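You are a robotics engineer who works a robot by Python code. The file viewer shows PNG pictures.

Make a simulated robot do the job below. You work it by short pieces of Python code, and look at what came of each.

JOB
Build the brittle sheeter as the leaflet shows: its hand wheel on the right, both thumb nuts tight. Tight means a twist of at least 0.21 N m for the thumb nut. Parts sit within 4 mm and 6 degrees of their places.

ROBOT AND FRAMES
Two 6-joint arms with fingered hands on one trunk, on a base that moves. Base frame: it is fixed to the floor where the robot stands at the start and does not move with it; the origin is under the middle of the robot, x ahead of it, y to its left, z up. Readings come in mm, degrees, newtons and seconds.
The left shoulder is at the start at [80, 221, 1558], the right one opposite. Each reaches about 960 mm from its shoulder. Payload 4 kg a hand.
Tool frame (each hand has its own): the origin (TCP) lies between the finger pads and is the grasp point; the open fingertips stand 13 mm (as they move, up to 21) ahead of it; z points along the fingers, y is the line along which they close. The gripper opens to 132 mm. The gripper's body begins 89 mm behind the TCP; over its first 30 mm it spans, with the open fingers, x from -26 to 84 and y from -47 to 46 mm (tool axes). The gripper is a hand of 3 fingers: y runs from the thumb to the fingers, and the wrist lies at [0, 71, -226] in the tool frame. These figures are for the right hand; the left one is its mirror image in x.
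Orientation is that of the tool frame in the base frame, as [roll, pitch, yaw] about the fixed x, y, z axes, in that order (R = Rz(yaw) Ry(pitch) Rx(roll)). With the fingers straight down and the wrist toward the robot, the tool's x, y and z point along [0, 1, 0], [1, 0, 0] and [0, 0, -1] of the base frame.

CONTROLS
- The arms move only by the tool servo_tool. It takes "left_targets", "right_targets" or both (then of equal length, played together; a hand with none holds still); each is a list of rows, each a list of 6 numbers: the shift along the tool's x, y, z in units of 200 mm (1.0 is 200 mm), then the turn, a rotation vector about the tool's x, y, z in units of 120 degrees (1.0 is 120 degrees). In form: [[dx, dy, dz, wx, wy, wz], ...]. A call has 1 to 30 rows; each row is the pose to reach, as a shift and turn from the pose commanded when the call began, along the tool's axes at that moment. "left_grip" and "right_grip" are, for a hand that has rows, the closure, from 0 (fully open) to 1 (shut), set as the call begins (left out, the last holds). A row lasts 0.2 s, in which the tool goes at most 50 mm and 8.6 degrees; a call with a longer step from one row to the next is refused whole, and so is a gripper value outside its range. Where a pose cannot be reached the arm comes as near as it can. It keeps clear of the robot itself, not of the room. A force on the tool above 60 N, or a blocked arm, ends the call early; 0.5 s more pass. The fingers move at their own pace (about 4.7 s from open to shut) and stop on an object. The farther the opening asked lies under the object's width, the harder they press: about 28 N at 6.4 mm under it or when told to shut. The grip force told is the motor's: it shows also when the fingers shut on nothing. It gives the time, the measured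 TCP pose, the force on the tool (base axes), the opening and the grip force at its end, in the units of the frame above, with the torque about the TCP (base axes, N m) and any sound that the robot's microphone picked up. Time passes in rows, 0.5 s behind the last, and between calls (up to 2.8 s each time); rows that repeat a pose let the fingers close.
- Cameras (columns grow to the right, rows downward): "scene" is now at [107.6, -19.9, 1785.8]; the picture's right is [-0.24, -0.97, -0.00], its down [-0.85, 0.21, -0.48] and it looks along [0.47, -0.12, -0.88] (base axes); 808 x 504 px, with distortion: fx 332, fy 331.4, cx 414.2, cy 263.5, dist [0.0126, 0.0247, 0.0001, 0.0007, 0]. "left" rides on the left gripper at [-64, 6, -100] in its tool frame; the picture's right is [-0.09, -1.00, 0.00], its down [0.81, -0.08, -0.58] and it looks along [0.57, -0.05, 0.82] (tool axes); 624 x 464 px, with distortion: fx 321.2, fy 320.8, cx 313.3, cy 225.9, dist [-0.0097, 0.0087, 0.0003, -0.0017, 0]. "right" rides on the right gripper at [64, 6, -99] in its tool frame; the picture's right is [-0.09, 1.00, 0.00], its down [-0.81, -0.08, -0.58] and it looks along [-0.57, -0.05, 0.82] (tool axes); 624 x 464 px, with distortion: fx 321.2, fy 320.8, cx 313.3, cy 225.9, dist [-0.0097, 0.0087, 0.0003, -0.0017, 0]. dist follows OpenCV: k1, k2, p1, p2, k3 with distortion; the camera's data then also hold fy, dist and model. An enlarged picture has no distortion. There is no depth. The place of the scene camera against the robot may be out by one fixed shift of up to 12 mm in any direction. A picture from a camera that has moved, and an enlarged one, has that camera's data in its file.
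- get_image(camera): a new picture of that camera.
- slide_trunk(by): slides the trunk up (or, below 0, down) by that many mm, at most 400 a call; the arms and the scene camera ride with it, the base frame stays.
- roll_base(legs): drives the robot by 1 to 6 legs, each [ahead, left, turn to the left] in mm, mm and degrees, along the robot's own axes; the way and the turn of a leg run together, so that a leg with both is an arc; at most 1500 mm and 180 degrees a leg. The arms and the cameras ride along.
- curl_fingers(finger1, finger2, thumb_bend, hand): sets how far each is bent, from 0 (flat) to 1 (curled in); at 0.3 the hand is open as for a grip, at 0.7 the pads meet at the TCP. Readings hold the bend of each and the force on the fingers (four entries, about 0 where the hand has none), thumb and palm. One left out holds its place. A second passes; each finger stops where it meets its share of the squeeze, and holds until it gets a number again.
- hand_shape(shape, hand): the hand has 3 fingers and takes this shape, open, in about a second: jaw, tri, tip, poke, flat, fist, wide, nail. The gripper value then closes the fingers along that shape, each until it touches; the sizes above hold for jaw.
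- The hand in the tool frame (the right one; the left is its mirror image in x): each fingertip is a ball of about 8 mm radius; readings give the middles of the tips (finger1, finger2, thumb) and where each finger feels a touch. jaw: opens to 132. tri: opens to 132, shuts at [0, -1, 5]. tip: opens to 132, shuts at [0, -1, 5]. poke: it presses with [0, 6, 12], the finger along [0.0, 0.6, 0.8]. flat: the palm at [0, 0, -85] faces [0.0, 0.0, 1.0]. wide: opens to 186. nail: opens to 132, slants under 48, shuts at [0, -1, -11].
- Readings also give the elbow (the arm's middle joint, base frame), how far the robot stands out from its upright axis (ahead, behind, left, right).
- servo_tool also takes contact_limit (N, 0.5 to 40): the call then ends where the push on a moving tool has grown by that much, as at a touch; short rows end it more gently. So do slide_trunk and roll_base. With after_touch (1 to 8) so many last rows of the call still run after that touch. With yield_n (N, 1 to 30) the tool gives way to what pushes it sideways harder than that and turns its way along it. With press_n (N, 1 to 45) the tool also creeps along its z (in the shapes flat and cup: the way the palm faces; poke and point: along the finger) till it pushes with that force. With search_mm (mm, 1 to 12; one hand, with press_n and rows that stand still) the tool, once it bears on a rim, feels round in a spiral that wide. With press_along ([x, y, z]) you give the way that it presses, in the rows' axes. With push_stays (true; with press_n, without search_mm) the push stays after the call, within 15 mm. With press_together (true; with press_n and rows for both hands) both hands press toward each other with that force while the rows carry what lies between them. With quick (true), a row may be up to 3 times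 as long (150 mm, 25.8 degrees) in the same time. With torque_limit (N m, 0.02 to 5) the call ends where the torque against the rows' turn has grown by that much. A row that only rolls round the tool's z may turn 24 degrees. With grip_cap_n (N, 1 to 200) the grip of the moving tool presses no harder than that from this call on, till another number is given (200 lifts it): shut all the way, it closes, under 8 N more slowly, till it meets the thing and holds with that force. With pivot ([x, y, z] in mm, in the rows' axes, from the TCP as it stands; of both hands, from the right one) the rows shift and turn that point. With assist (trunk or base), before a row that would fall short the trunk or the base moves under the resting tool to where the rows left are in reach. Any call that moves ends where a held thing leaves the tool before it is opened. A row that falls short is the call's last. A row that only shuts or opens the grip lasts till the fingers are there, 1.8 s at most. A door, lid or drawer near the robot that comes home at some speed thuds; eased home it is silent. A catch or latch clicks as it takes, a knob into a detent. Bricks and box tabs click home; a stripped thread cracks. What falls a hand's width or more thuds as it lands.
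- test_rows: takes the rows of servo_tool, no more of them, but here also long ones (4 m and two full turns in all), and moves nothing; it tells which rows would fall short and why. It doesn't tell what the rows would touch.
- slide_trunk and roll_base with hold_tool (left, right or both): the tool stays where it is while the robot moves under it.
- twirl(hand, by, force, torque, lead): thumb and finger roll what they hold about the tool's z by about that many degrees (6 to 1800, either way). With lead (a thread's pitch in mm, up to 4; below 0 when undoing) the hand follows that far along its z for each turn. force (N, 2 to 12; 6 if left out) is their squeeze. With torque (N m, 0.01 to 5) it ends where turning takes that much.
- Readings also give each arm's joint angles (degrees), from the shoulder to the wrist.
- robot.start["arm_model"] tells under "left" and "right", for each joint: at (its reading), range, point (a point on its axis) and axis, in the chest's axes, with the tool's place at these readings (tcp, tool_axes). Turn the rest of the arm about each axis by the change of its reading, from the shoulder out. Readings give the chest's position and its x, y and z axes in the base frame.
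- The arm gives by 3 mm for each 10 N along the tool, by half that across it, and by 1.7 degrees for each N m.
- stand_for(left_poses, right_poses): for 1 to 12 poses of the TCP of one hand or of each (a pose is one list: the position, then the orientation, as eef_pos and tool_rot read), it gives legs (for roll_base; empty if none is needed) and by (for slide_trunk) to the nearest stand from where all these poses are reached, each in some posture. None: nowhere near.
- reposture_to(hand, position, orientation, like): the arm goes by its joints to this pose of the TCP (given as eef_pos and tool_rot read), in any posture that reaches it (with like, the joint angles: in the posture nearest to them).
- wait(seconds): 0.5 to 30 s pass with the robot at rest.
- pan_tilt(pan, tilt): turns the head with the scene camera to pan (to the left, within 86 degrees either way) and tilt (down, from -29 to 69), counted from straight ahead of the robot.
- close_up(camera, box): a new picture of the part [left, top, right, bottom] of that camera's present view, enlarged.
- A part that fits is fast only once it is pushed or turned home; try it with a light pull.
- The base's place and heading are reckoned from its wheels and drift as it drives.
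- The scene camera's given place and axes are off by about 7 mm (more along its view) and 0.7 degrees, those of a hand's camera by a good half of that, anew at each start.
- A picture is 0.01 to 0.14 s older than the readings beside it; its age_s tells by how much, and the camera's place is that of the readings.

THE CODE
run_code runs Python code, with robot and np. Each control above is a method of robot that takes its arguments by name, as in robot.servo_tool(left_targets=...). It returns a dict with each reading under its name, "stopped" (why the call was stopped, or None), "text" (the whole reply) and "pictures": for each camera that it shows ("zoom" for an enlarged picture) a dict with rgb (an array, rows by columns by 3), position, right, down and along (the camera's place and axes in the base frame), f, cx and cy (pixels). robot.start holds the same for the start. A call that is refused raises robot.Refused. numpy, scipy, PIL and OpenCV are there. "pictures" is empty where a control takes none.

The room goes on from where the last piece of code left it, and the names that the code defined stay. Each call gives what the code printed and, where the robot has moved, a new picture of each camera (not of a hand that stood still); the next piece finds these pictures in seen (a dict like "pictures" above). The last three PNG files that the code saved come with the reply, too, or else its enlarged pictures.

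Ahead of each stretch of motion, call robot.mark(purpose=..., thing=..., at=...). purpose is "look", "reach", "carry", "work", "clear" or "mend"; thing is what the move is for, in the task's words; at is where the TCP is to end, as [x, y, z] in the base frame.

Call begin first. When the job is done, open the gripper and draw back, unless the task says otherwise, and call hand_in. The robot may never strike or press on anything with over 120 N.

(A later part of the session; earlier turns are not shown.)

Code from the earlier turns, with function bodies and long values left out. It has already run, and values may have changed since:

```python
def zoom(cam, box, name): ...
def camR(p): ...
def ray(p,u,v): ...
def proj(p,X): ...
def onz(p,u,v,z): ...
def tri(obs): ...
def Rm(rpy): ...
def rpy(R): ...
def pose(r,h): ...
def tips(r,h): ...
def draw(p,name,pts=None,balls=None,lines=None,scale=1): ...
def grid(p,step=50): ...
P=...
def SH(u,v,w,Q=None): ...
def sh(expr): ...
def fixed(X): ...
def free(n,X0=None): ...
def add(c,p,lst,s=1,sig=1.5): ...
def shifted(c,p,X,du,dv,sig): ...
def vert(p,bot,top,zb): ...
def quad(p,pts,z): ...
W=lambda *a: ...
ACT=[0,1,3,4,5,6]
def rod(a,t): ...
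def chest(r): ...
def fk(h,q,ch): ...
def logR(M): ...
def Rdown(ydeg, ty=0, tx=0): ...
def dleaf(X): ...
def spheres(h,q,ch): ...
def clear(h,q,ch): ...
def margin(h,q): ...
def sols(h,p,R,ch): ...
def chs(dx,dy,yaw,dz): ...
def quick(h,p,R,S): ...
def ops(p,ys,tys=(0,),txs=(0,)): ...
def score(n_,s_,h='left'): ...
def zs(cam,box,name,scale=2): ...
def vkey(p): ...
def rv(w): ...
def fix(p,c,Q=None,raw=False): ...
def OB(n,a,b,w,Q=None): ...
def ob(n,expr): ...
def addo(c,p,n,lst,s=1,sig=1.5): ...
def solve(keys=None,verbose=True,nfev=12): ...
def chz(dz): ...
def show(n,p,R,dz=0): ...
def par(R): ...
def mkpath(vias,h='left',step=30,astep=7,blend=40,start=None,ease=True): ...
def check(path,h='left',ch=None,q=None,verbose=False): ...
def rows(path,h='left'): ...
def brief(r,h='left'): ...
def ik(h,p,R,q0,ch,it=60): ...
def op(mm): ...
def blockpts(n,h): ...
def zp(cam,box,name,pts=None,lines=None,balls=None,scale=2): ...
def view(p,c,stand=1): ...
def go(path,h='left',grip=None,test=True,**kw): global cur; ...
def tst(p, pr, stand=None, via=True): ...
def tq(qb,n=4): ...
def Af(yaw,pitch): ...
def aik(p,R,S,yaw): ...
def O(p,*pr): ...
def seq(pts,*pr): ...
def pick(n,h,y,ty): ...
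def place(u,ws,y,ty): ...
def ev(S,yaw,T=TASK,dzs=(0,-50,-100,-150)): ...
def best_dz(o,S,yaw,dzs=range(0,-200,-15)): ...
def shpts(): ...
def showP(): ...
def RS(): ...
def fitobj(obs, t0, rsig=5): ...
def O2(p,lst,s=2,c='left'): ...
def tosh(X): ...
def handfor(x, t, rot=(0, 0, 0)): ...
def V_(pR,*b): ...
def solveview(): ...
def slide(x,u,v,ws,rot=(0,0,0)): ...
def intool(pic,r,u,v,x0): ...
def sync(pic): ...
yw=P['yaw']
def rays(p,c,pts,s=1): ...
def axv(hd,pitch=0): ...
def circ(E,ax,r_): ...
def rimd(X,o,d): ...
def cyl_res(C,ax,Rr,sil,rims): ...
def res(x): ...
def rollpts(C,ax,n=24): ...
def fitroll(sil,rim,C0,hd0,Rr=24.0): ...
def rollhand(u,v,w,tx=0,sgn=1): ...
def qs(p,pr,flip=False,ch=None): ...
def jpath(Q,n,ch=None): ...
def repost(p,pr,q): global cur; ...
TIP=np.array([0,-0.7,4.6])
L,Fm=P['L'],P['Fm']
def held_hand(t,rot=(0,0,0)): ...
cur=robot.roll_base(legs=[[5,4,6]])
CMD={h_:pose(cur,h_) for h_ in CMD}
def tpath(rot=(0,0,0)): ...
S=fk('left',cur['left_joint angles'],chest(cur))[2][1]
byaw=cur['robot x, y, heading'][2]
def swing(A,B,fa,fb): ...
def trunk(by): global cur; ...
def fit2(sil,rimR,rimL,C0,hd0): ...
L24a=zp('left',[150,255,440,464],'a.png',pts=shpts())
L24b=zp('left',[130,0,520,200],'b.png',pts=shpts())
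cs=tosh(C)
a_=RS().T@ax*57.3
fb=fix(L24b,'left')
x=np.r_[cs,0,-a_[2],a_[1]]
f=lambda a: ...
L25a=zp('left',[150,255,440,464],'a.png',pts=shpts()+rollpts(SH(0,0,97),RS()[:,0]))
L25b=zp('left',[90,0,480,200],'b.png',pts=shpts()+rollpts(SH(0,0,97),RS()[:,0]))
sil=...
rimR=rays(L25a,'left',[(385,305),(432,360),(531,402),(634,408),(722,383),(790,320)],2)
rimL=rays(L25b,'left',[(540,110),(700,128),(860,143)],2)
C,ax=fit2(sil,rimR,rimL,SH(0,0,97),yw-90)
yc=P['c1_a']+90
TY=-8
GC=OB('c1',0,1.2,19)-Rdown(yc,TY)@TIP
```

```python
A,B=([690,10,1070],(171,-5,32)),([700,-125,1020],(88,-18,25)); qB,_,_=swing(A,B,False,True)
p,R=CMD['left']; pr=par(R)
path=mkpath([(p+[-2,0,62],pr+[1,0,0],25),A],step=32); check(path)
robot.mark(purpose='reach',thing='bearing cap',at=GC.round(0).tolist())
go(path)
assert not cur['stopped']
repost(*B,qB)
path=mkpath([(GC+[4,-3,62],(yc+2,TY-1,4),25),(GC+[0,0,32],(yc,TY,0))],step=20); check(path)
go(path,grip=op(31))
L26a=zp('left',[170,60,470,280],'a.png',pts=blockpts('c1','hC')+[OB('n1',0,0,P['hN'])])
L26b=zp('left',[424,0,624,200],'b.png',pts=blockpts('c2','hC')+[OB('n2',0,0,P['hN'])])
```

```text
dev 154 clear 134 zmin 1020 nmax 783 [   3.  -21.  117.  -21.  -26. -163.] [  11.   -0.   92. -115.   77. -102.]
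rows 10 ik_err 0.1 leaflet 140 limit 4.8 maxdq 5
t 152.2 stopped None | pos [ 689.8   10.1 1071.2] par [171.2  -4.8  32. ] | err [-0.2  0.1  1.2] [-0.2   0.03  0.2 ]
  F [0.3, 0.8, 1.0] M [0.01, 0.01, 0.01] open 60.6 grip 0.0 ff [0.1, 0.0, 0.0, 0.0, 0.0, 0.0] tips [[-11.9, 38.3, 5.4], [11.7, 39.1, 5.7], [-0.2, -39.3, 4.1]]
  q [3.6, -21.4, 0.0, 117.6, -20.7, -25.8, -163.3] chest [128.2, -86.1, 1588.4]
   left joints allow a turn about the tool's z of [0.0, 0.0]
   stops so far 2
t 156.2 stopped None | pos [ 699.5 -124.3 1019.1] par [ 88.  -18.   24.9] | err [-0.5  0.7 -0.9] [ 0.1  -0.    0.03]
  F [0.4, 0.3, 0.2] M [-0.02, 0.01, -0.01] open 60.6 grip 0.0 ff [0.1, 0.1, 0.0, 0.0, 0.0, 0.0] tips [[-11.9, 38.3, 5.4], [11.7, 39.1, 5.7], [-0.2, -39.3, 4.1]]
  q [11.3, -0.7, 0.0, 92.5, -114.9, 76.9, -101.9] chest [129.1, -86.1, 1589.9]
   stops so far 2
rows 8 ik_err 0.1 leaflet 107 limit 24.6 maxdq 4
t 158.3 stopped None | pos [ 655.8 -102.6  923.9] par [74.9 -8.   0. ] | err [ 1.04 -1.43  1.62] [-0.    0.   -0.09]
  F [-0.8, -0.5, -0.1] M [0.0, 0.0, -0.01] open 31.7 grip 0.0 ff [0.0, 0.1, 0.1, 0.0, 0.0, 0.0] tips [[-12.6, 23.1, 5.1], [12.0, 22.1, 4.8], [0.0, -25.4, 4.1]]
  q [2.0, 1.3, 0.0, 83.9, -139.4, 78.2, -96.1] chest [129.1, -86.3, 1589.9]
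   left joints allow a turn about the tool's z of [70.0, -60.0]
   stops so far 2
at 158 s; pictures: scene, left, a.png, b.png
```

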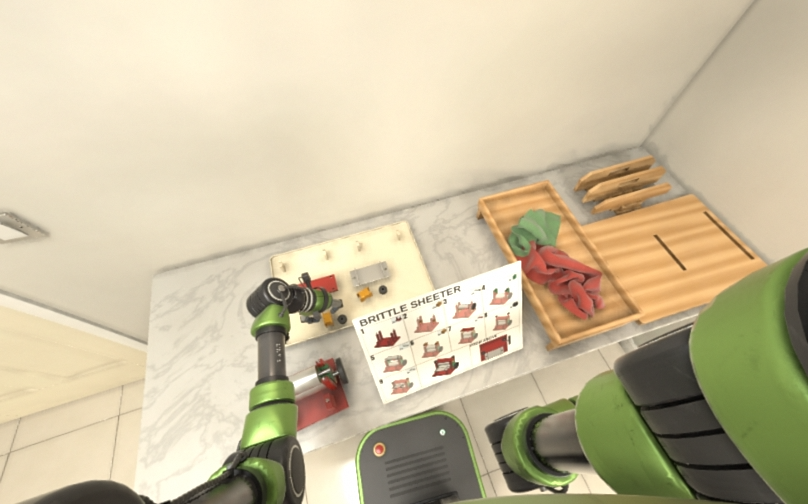

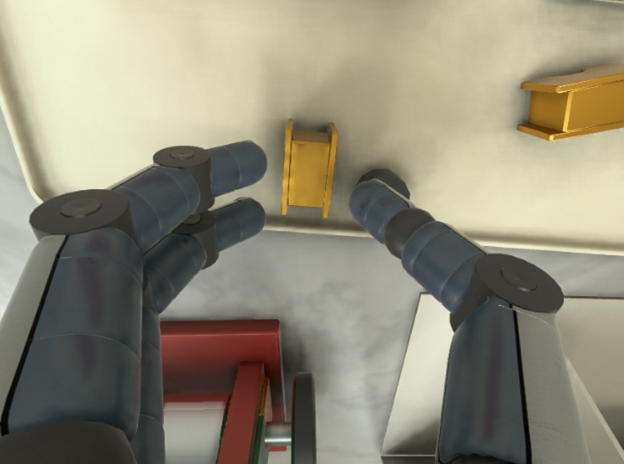

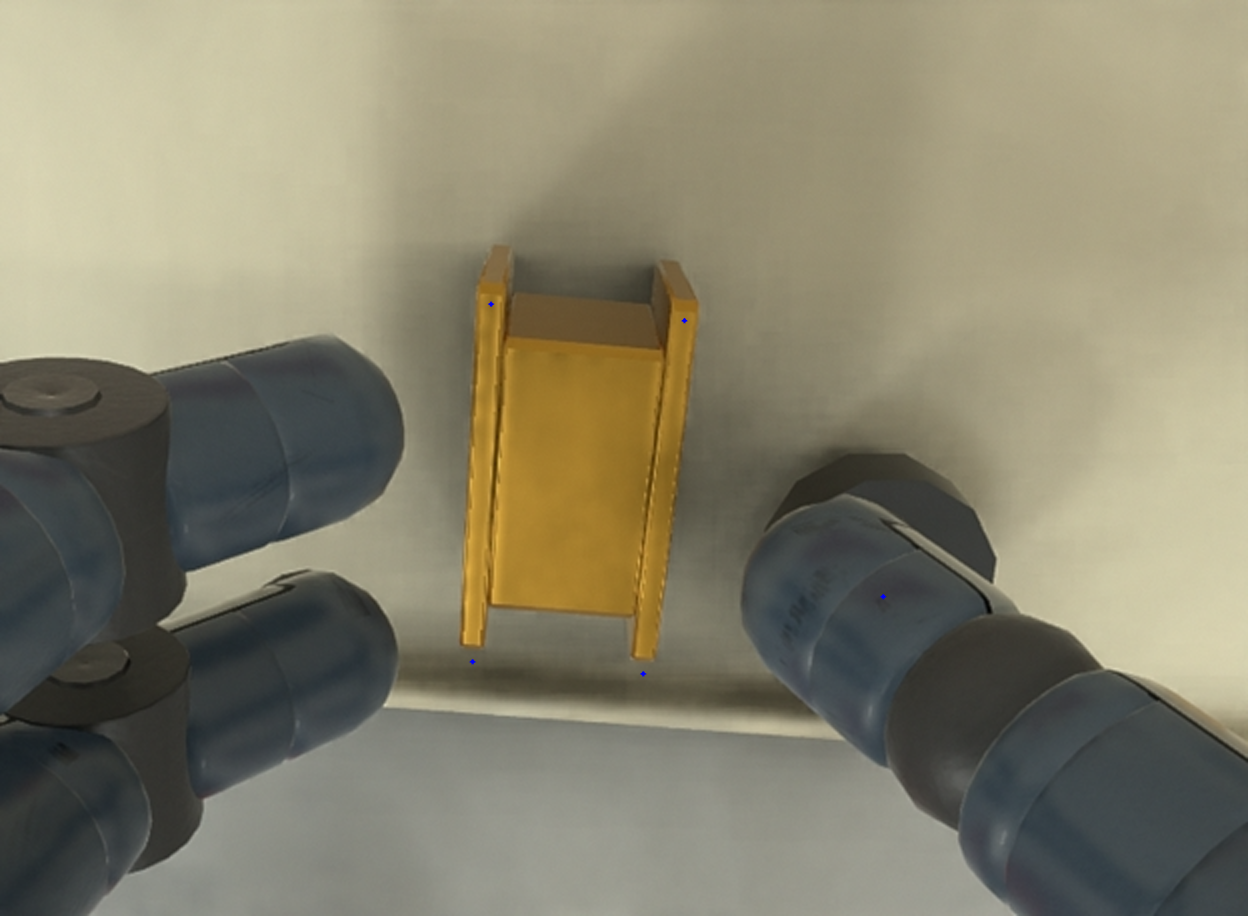

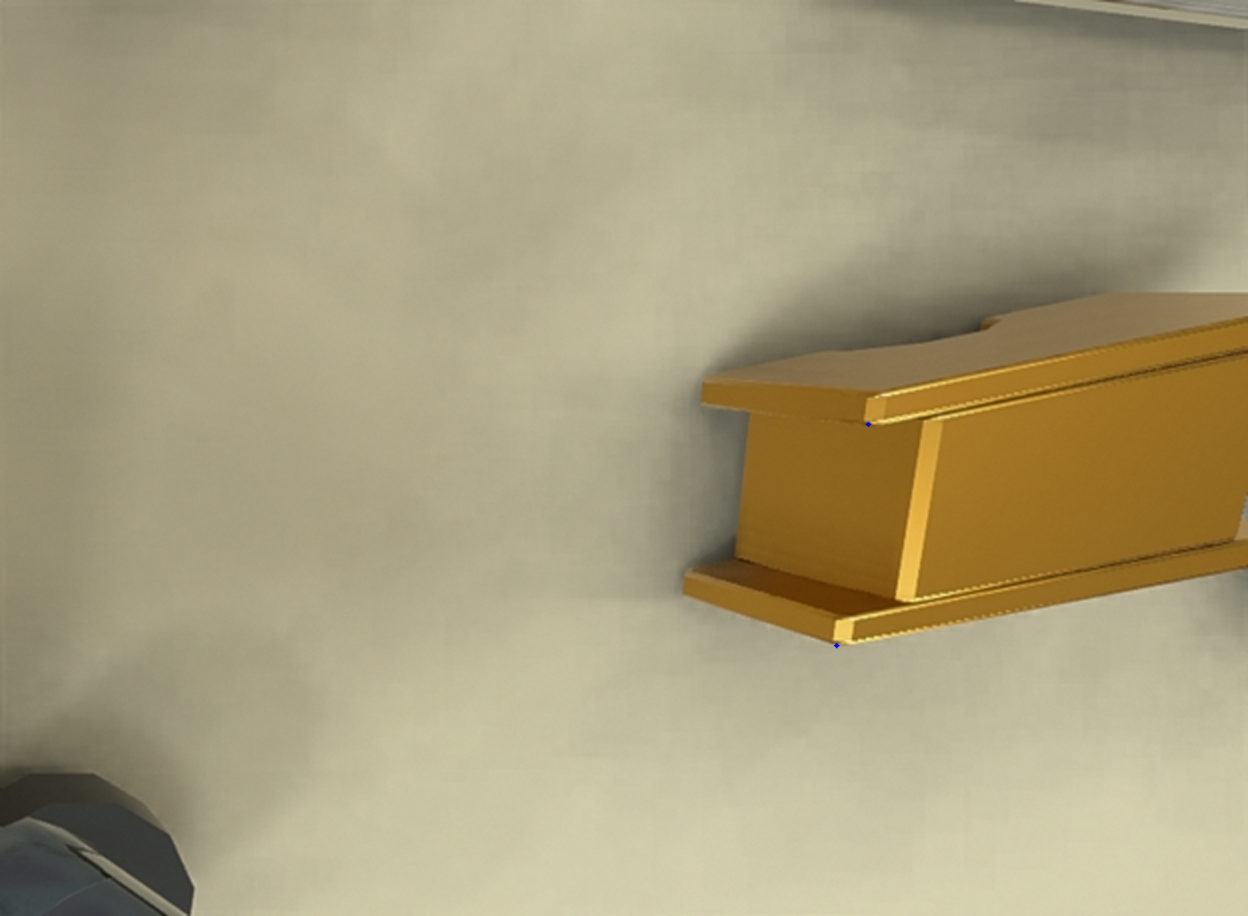

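```python
addo('left',L26a,'c1',[('L,Fm,hC',491,289),('L,-Fm,hC',685,305),('-L,Fm,hC',472,646),('-L,-Fm,hC',644,659),('L,Fm,0',502,246),('L,-Fm,0',668,261)],2,1)
addo('left',L26b,'c2',[('L,-Fm,hC',875,408),('L,Fm,hC',843,628)],2,3)
solveview(); sync(L26a)
R_=Rdown(yc,TY); GC=OB('c1',0,2.0,18.3)-R_@TIP
path=mkpath([(GC,(yc,TY,0))],step=10); check(path)
go(path)
assert not cur['stopped'] and max(cur['left_finger forces'])<1.5
GC=OB('c1',0,0.8,18.3)-R_@TIP
go([(GC,R_)]*5,grip=1,grip_cap_n=16)
assert 18.5<cur['left_opening']<23
yp=yw+90; Hv=SH(-P['U'],0,173)
path=mkpath([(GC+[0,0,60],(yc,TY,0),30),([615,50,1040],(yp+6,TY,-5),50),(Hv+[30,-5,8],(yp+2,TY,-2),20),(Hv,(yp,TY,0))],step=32); path+=[path[-1]]; check(path)
robot.mark(purpose='carry',thing='bearing cap',at=SH(-P['U'],0,133).round(0).tolist())
go(path)
L27a=zp('left',[205,110,415,265],'a.png')
L27b=zp('left',[225,35,405,165],'b.png',pts=shpts())
L27c=zp('left',[350,30,624,235],'c.png',pts=shpts())
```

```text
x0=507.70 y0=32.10 z0=863.43 yaw=-9.56 U=67.92 pw=7.87 Vi=15.90 hs=19.93 H=123.46 Hp=132.74 Hs=145.60 left_t0=1.94 left_r0=0.13 left_t1=4.95 left_r1=0.31 left_t2=0.31 left_r2=0.09 tt=3.30
view v23 [-1.54  0.35  0.34  0.04  0.06  0.02]
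res [[0.1, -1.0], [0.1, -0.5], [0.2, 0.8], [-0.2, 0.4], [-0.0, 0.7], [0.1, 0.6], [-0.9, -1.6], [-1.1, 0.0]]
rows 6 ik_err 0.2 leaflet 109 limit 24.6 maxdq 2
t 159.8 stopped None | pos [ 655.2 -101.1  888.5] par [74.9 -8.   0. ] | err [ 0.23 -0.7  -1.08] [-0.    0.   -0.09]
  F [-0.1, -0.5, 0.4] M [-0.01, 0.02, 0.01] open 31.7 grip 0.2 ff [0.0, 0.0, 0.0, 0.0, 0.1, 0.1] tips [[-12.6, 23.1, 5.1], [12.0, 22.1, 4.8], [0.0, -25.4, 4.1]]
  q [2.1, 2.7, 0.0, 76.0, -138.3, 73.5, -100.6] chest [129.2, -86.2, 1589.9]
   left joints allow a turn about the tool's z of [70.0, -60.0]
   stops so far 2
t 161.2 stopped None | pos [ 655.2 -101.5  888.6] par [74.9 -8.   0. ] | err [ 0.54  0.06 -0.98] [-0.    0.   -0.09]
  F [0.1, 0.3, -0.2] M [0.01, -0.01, -0.01] open 20.6 grip 16.2 ff [7.6, 7.2, 0.0, 0.0, 14.9, 0.0] tips [[-12.0, 15.4, 5.4], [11.6, 15.9, 5.8], [0.4, -19.1, 3.1]]
  q [2.0, 2.7, 0.0, 76.1, -138.3, 73.4, -100.5] chest [129.3, -86.4, 1589.9]
   left_mean force [0.05, -0.08, -0.1]
   left_touch [[-11.5, 11.5, 4.8], [11.4, 10.5, 4.2], [-0.3, -12.5, 3.0]]
   right_mean force [-0.12, -0.08, -0.1]
   left joints allow a turn about the tool's z of [70.0, -60.0]
   stops so far 2
rows 14 ik_err 0.2 leaflet 102 limit 3.6 maxdq 7
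t 164.5 stopped None | pos [ 517.4   99.4 1035.5] par [80.7 -8.   0.3] | err [-1.58  0.33 -0.93] [-0.29  0.05  0.13]
  F [0.4, 0.5, -1.7] M [-0.02, 0.02, -0.02] open 20.6 grip 16.1 ff [7.6, 7.5, 0.0, 0.0, 14.9, 0.0] tips [[-12.0, 15.4, 5.4], [11.6, 15.9, 5.8], [0.4, -19.1, 3.1]]
  q [40.5, -22.7, 0.0, 124.1, -138.6, 111.9, -110.1] chest [128.1, -85.3, 1589.3]
   left_touch [[-11.9, 10.2, 5.3], [11.8, 12.2, 5.0], [0.7, -11.8, 2.8]]
   left joints allow a turn about the tool's z of [0.0, -10.0]
   stops so far 2
at 164 s; pictures: scene, left, a.png, b.png, c.png
```

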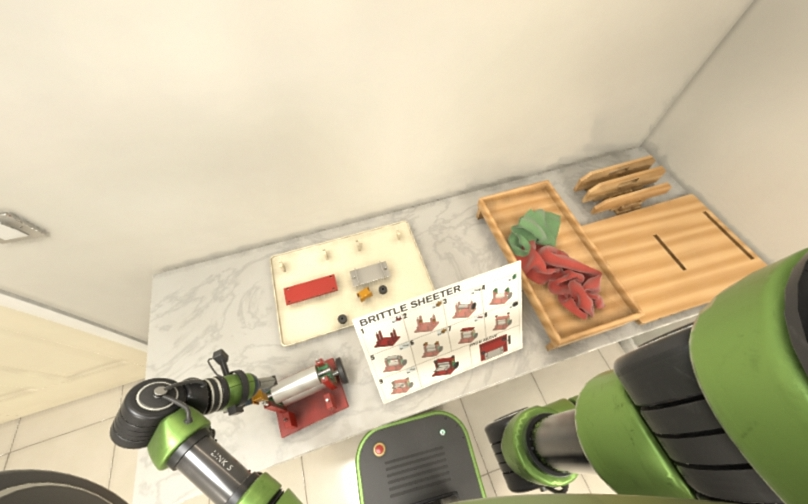

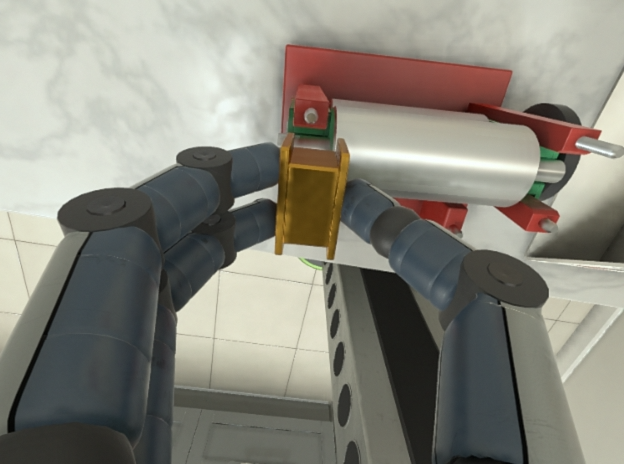

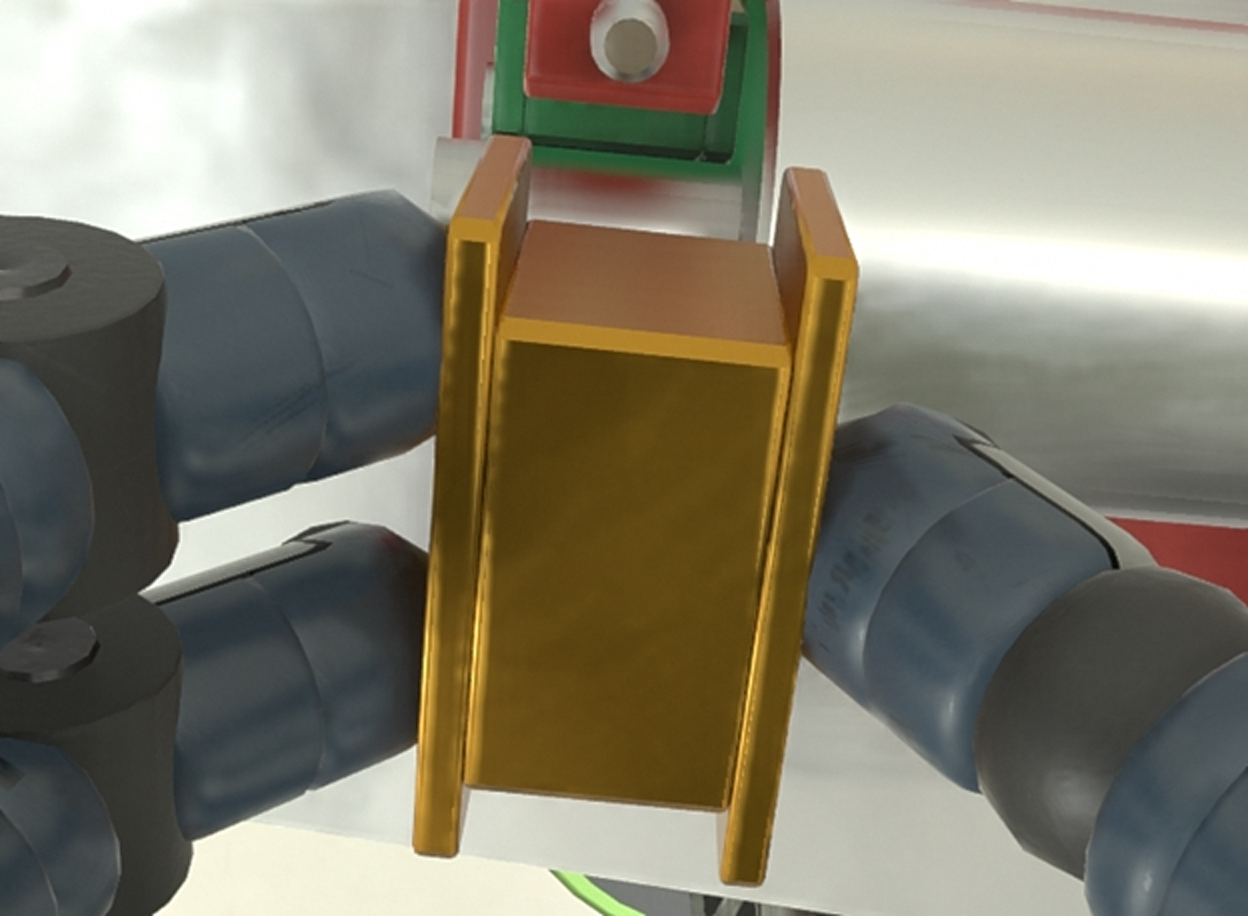

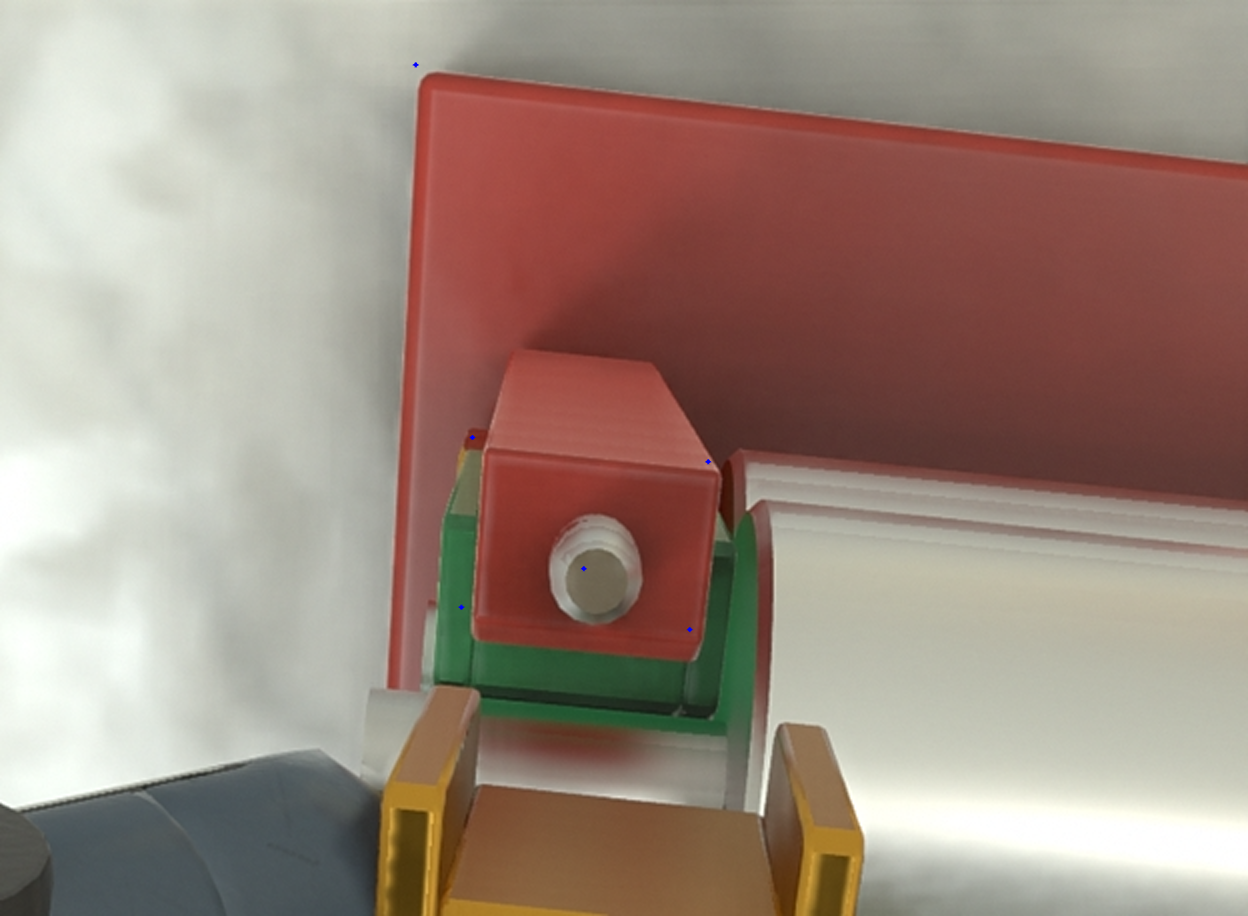

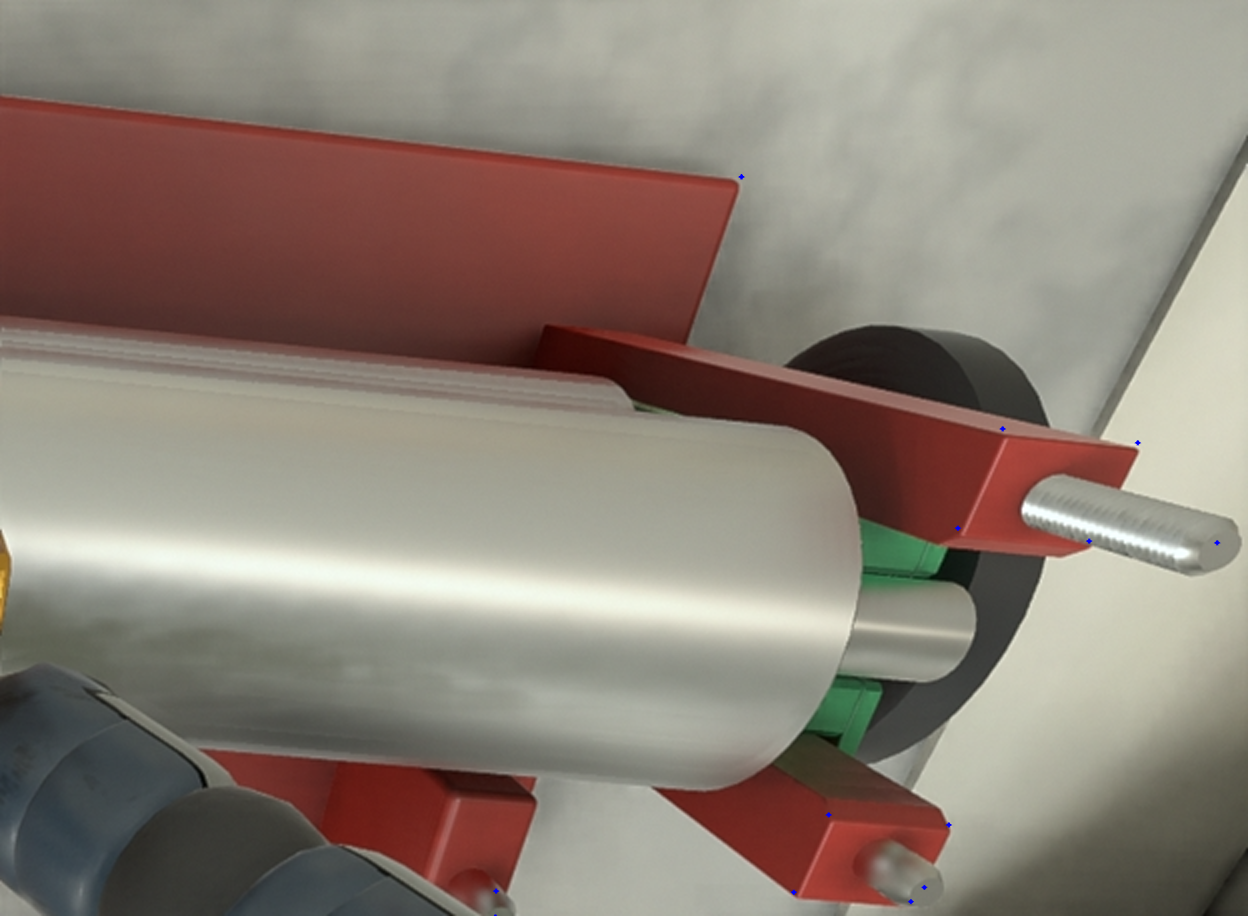

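```python
addo('left',L27b,None,[('-U,Vp,Hp',596,581),('-U-pw,Vo,H',483,447),('-U+pw,Vo,H',720,472),('-U-pw,Vc,H',472,618),('-U+pw,Vc,H',703,640),('-U-pw,Vo,hb',514,349),('-U+pw,Vo,hb',654,363),('-Bu,Bb,hb',421,72)],2,1.2)
addo('left',L27c,None,[('U,Vp,Hs',1219,549),('U,-Vp,Hp',925,892),('U-pw,Vo,H',1005,437),('U+pw,Vo,H',1139,449),('U-pw,Vc,H',961,536),('U-pw,-Vc,H',831,821),('U+pw,-Vc,H',950,830),('U-pw,-Vo,H',796,898),('U-pw,Vo,hb',545,324)],2,1)
solveview(); h=P['hC']
x=fitobj(O2(L27a,[((-Fm,L,h),474,230),((Fm,L,h),833,268),((-Fm,-L,h),435,856),((Fm,-L,h),743,885),((-Fm,L,0),511,136),((Fm,L,0),805,168)]),[-68,0,150])
path=mkpath([V_(handfor(x,(-P['U'],0,140))),V_(handfor(x,(-P['U'],0,125.5)))],step=9); path+=[path[-1]]
go(path)
L28a=zp('left',[245,80,385,185],'a.png')
```

```text
x0=507.70 y0=32.10 z0=863.43 yaw=-9.56 U=67.92 pw=7.87 Vi=15.90 hs=19.93 H=123.46 Hp=132.74 Hs=145.60 left_t0=1.94 left_r0=0.13 left_t1=4.95 left_r1=0.31 left_t2=0.31 left_r2=0.09 tt=3.30
view v24 [ 0.76  0.72  0.18 -0.01 -0.04  0.05]
res [[-0.2, -0.6], [0.7, 0.8], [-0.4, 0.5], [0.4, -0.3], [-1.4, -0.1], [-1.0, -0.9], [-0.4, -0.4], [1.2, 0.7], [-0.1, 0.7], [0.8, 0.3], [-0.0, -0.4], [0.2, 0.6], [-0.4, -0.5], [0.0, -0.4], [0.4, 0.1], [0.1, -0.4], [-0.5, -0.2]]
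obj [-65.9   -2.37 150.69   0.34  -2.23  -0.11] sd [0.11 0.13 0.27 0.25 0.27 0.16] res [-0.3  0.   0.4 -0.1  0.4 -0.1 -0.5 -0.1 -0.4  0.3  0.4  0. ]
t 165.9 stopped None | pos [ 521.4  100.8 1010.3] par [80.4 -7.7 -2.1] | err [ 0.56  0.83 -0.52] [-0.07 -0.03  0.01]
  F [-0.2, 0.3, -2.8] M [0.02, 0.02, -0.04] open 20.6 grip 16.3 ff [7.7, 7.5, 0.0, 0.0, 15.1, 0.1] tips [[-12.0, 15.4, 5.4], [11.6, 15.9, 5.8], [0.4, -19.1, 3.1]]
  q [38.5, -22.8, 0.0, 120.5, -141.7, 107.3, -111.9] chest [128.1, -85.3, 1589.3]
   left_touch [[-11.6, 10.7, 4.5], [12.8, 10.5, 3.7], [-0.3, -11.1, 4.1]]
   left joints allow a turn about the tool's z of [10.0, -10.0]
   stops so far 2
at 166 s; pictures: scene, left, a.png
```

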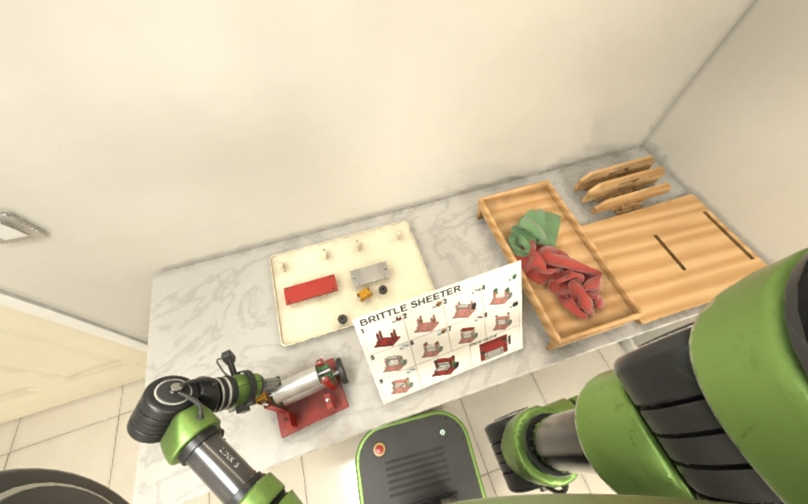

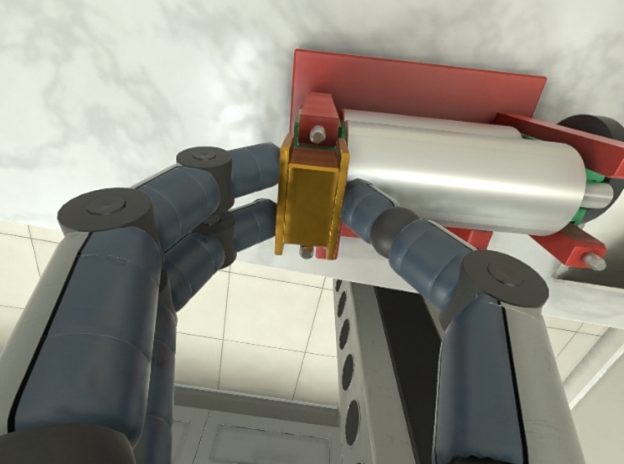

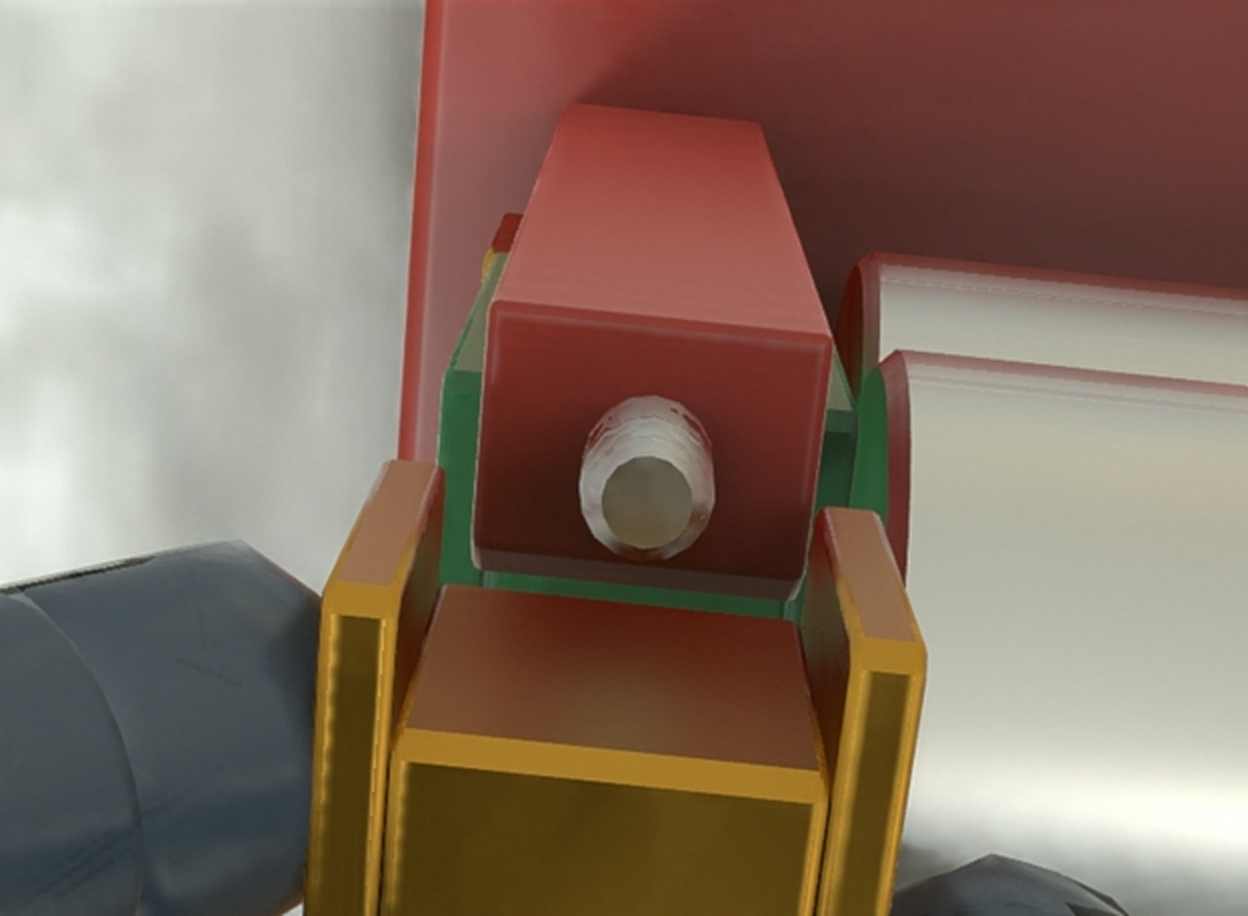

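```python
p=robot.get_image(camera='left')['pictures']['left']; draw(fix(p,'left'),'a.png',pts=shpts(),scale=2)
p2=robot.get_image(camera='scene')['pictures']['scene']; draw(fix(p2,'scene'),'b.png',scale=2)
```

```text
at 166 s; pictures: a.png, b.png
```

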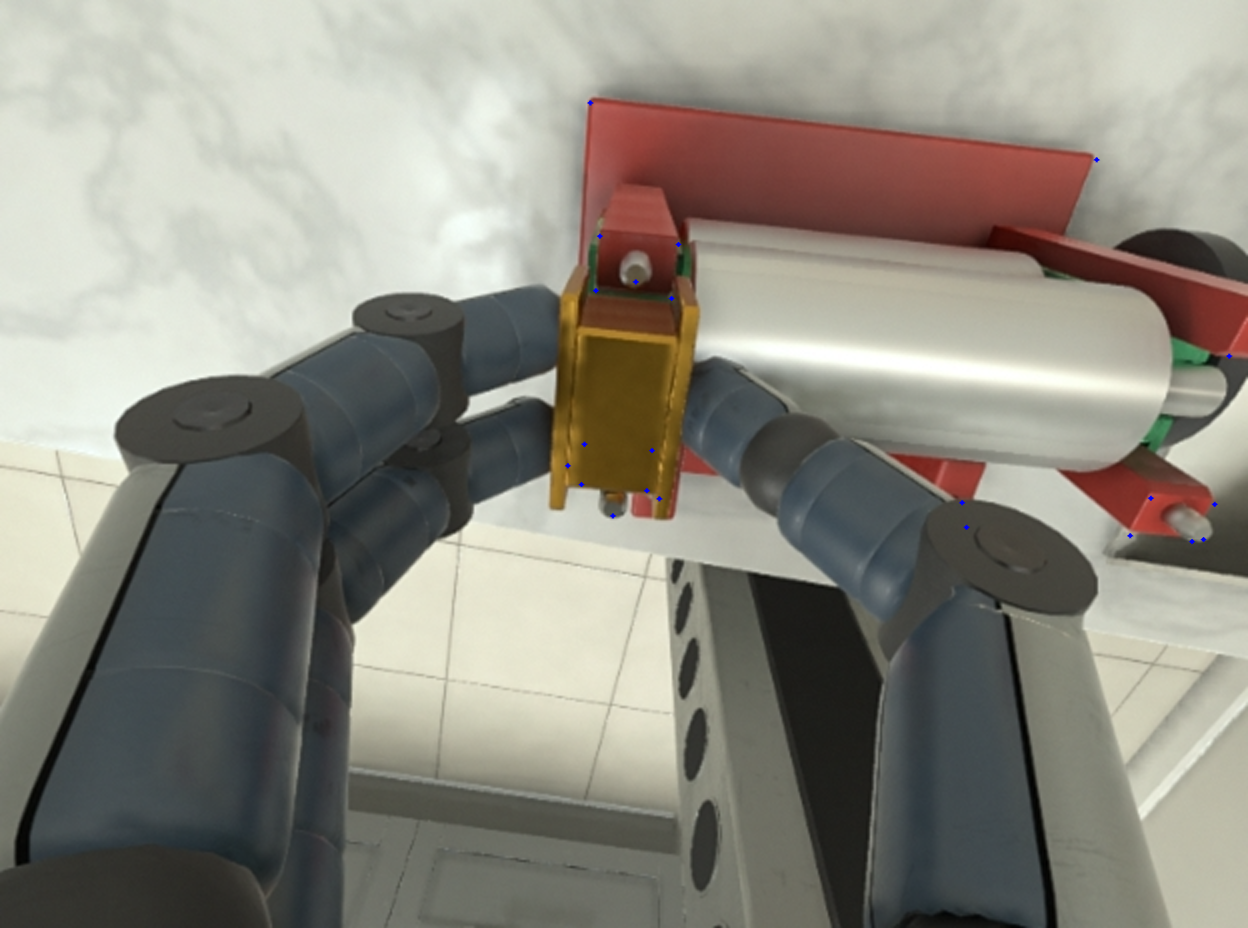

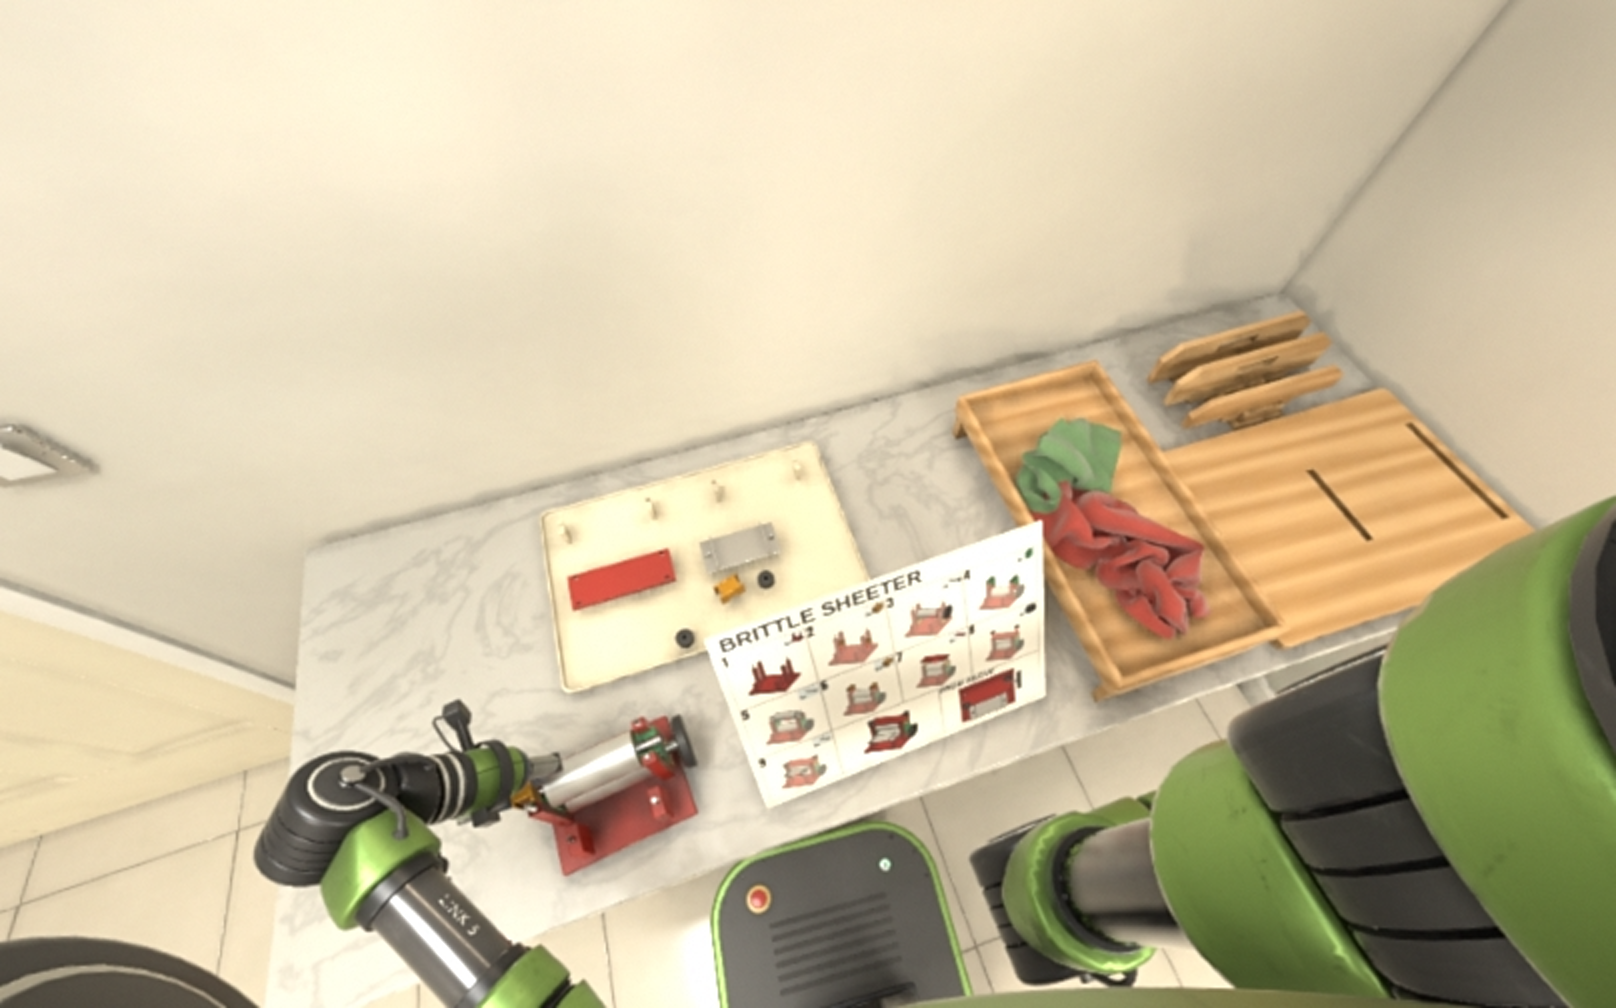

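```python
x=np.array([-P['U']-0.85,0,125.5,0,0,0])
path=slide(x,-P['U'],0,[125,124.4,123,121,118.5,116,113,111])
robot.mark(purpose='carry',thing='brass cap (left)',at=path[-1][0].tolist())
r=go(path,contact_limit=4)
print([tosh(t).round(1) for t in tips(r,'left')])
p=zp('left',[230,90,410,280],'a.png',pts=shpts())
```

```text
t 168.3 stopped stopped in row 8 (left hand): the force on the tool changed by as much as was asked; the commanded pose now lies on the row's line, as far along as the tool got | pos [520.3 100.3 998.7] par [80.4 -7.6 -2.2] | err [-0.57  0.92  2.53] [0.07 0.06 0.02]
  F [-1.3, 1.1, -2.4] M [0.01, 0.0, 0.03] open 19.6 grip 16.1 ff [7.8, 8.0, 0.0, 0.1, 14.5, 0.0] tips [[-12.0, 15.4, 5.4], [11.6, 15.9, 5.8], [0.0, -18.5, 4.3]]
  q [38.1, -22.9, 0.0, 118.6, -142.0, 105.5, -112.8] chest [127.9, -84.9, 1589.3]
   left_touch [[-12.3, 10.6, 5.0], [12.1, 10.5, 4.0], [-0.3, -12.9, 4.4]]
   left joints allow a turn about the tool's z of [10.0, -10.0]
   stops so far 2
   stopped in row 8 (left hand) the force on the tool changed by as much as was asked; the commanded pose now lies on the row's line, as far along as the tool got
[array([-84.9,  13.6, 132.1]), array([-85.5,  -9.7, 128.6]), array([-51. ,   1.8, 130.3])]
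at 168 s; pictures: scene, left, a.png
```

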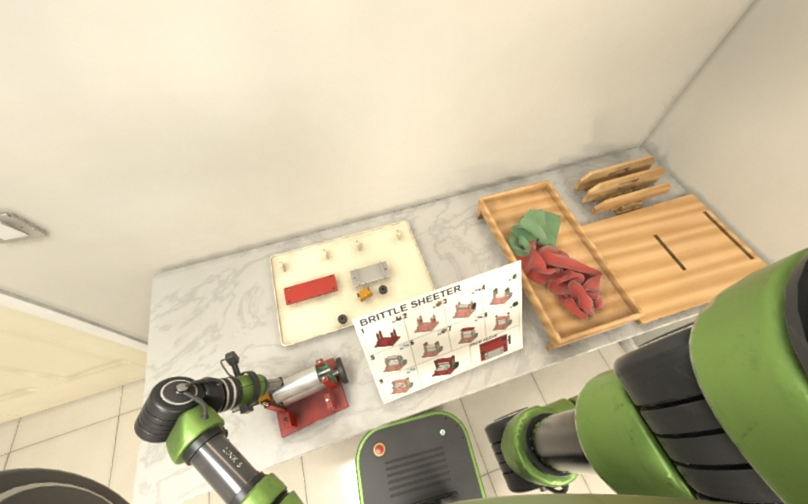

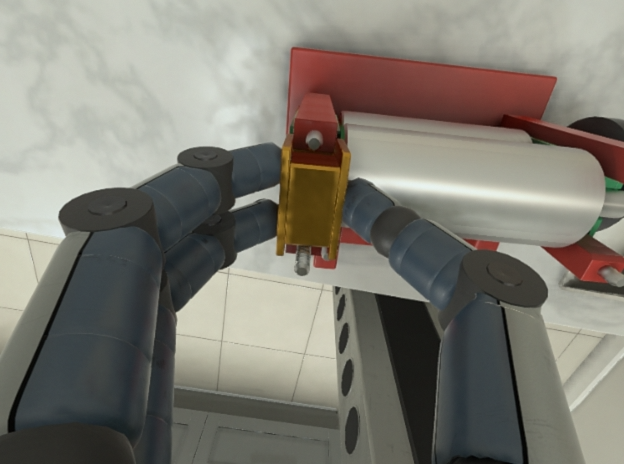

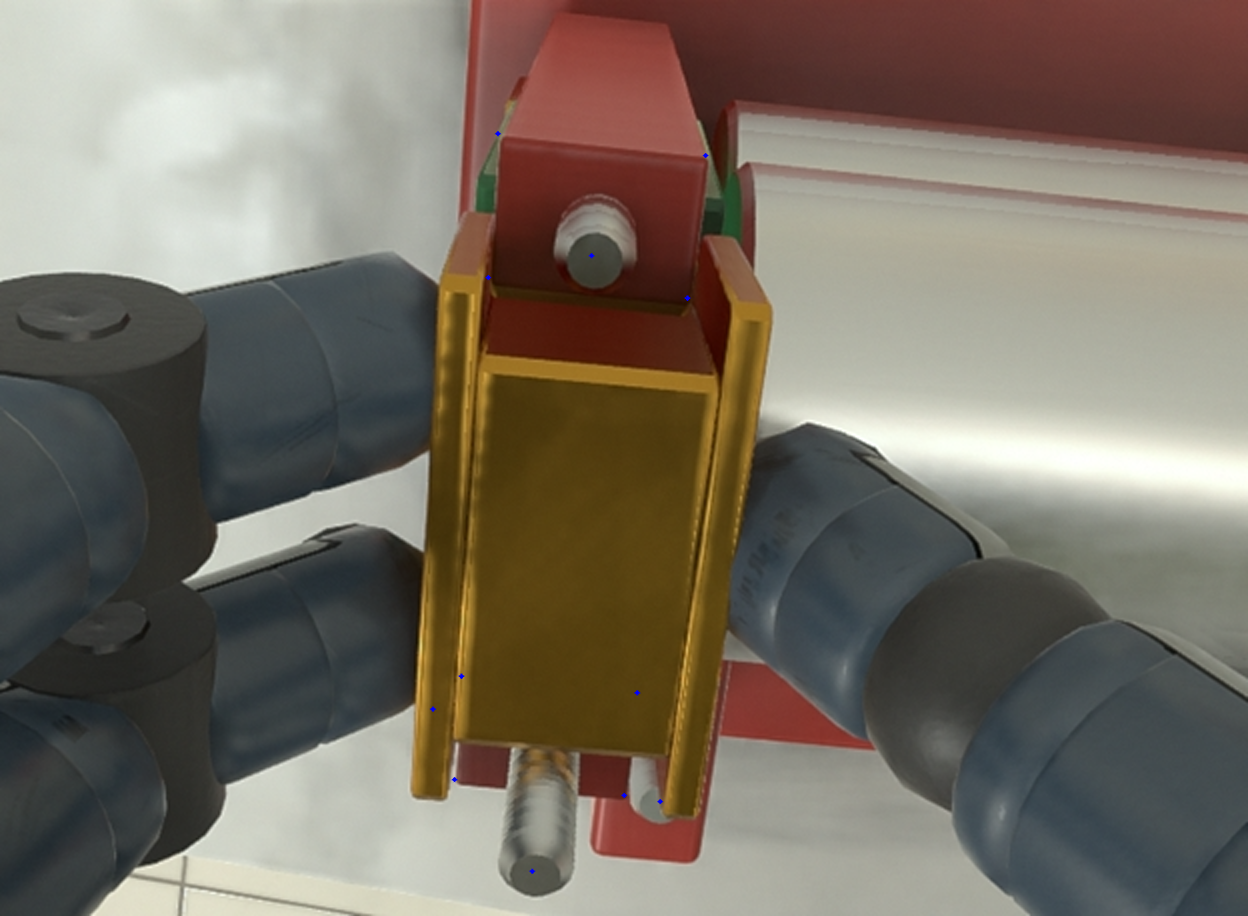

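```python
p0,R0=CMD['left']
up=np.array([0,0,1.])
path=[(p0+up*d,R0) for d in (0.2,0.5,1,4,12,24,36)]
robot.mark(purpose='clear',thing='brass cap (left)',at=path[-1][0].tolist())
r=go(path,grip=op(34))
p=zp('left',[230,60,410,250],'a.png',pts=shpts())
```

```text
t 171.9 stopped None | pos [ 521.6  101.5 1033.8] par [80.4 -7.7 -2.2] | err [ 1.3  1.2 -0.9] [-0.02 -0.1   0.  ]
  F [1.1, -1.0, 0.2] M [0.01, -0.01, 0.02] open 33.6 grip 0.1 ff [0.1, 0.0, 0.1, 0.0, 0.0, 0.1] tips [[-12.3, 25.2, 5.7], [11.7, 24.3, 5.2], [-0.2, -26.3, 3.7]]
  q [38.3, -22.4, 0.0, 123.9, -140.8, 110.2, -109.2] chest [127.9, -85.4, 1589.3]
   left joints allow a turn about the tool's z of [10.0, -10.0]
   stops so far 2
at 172 s; pictures: scene, left, a.png
```

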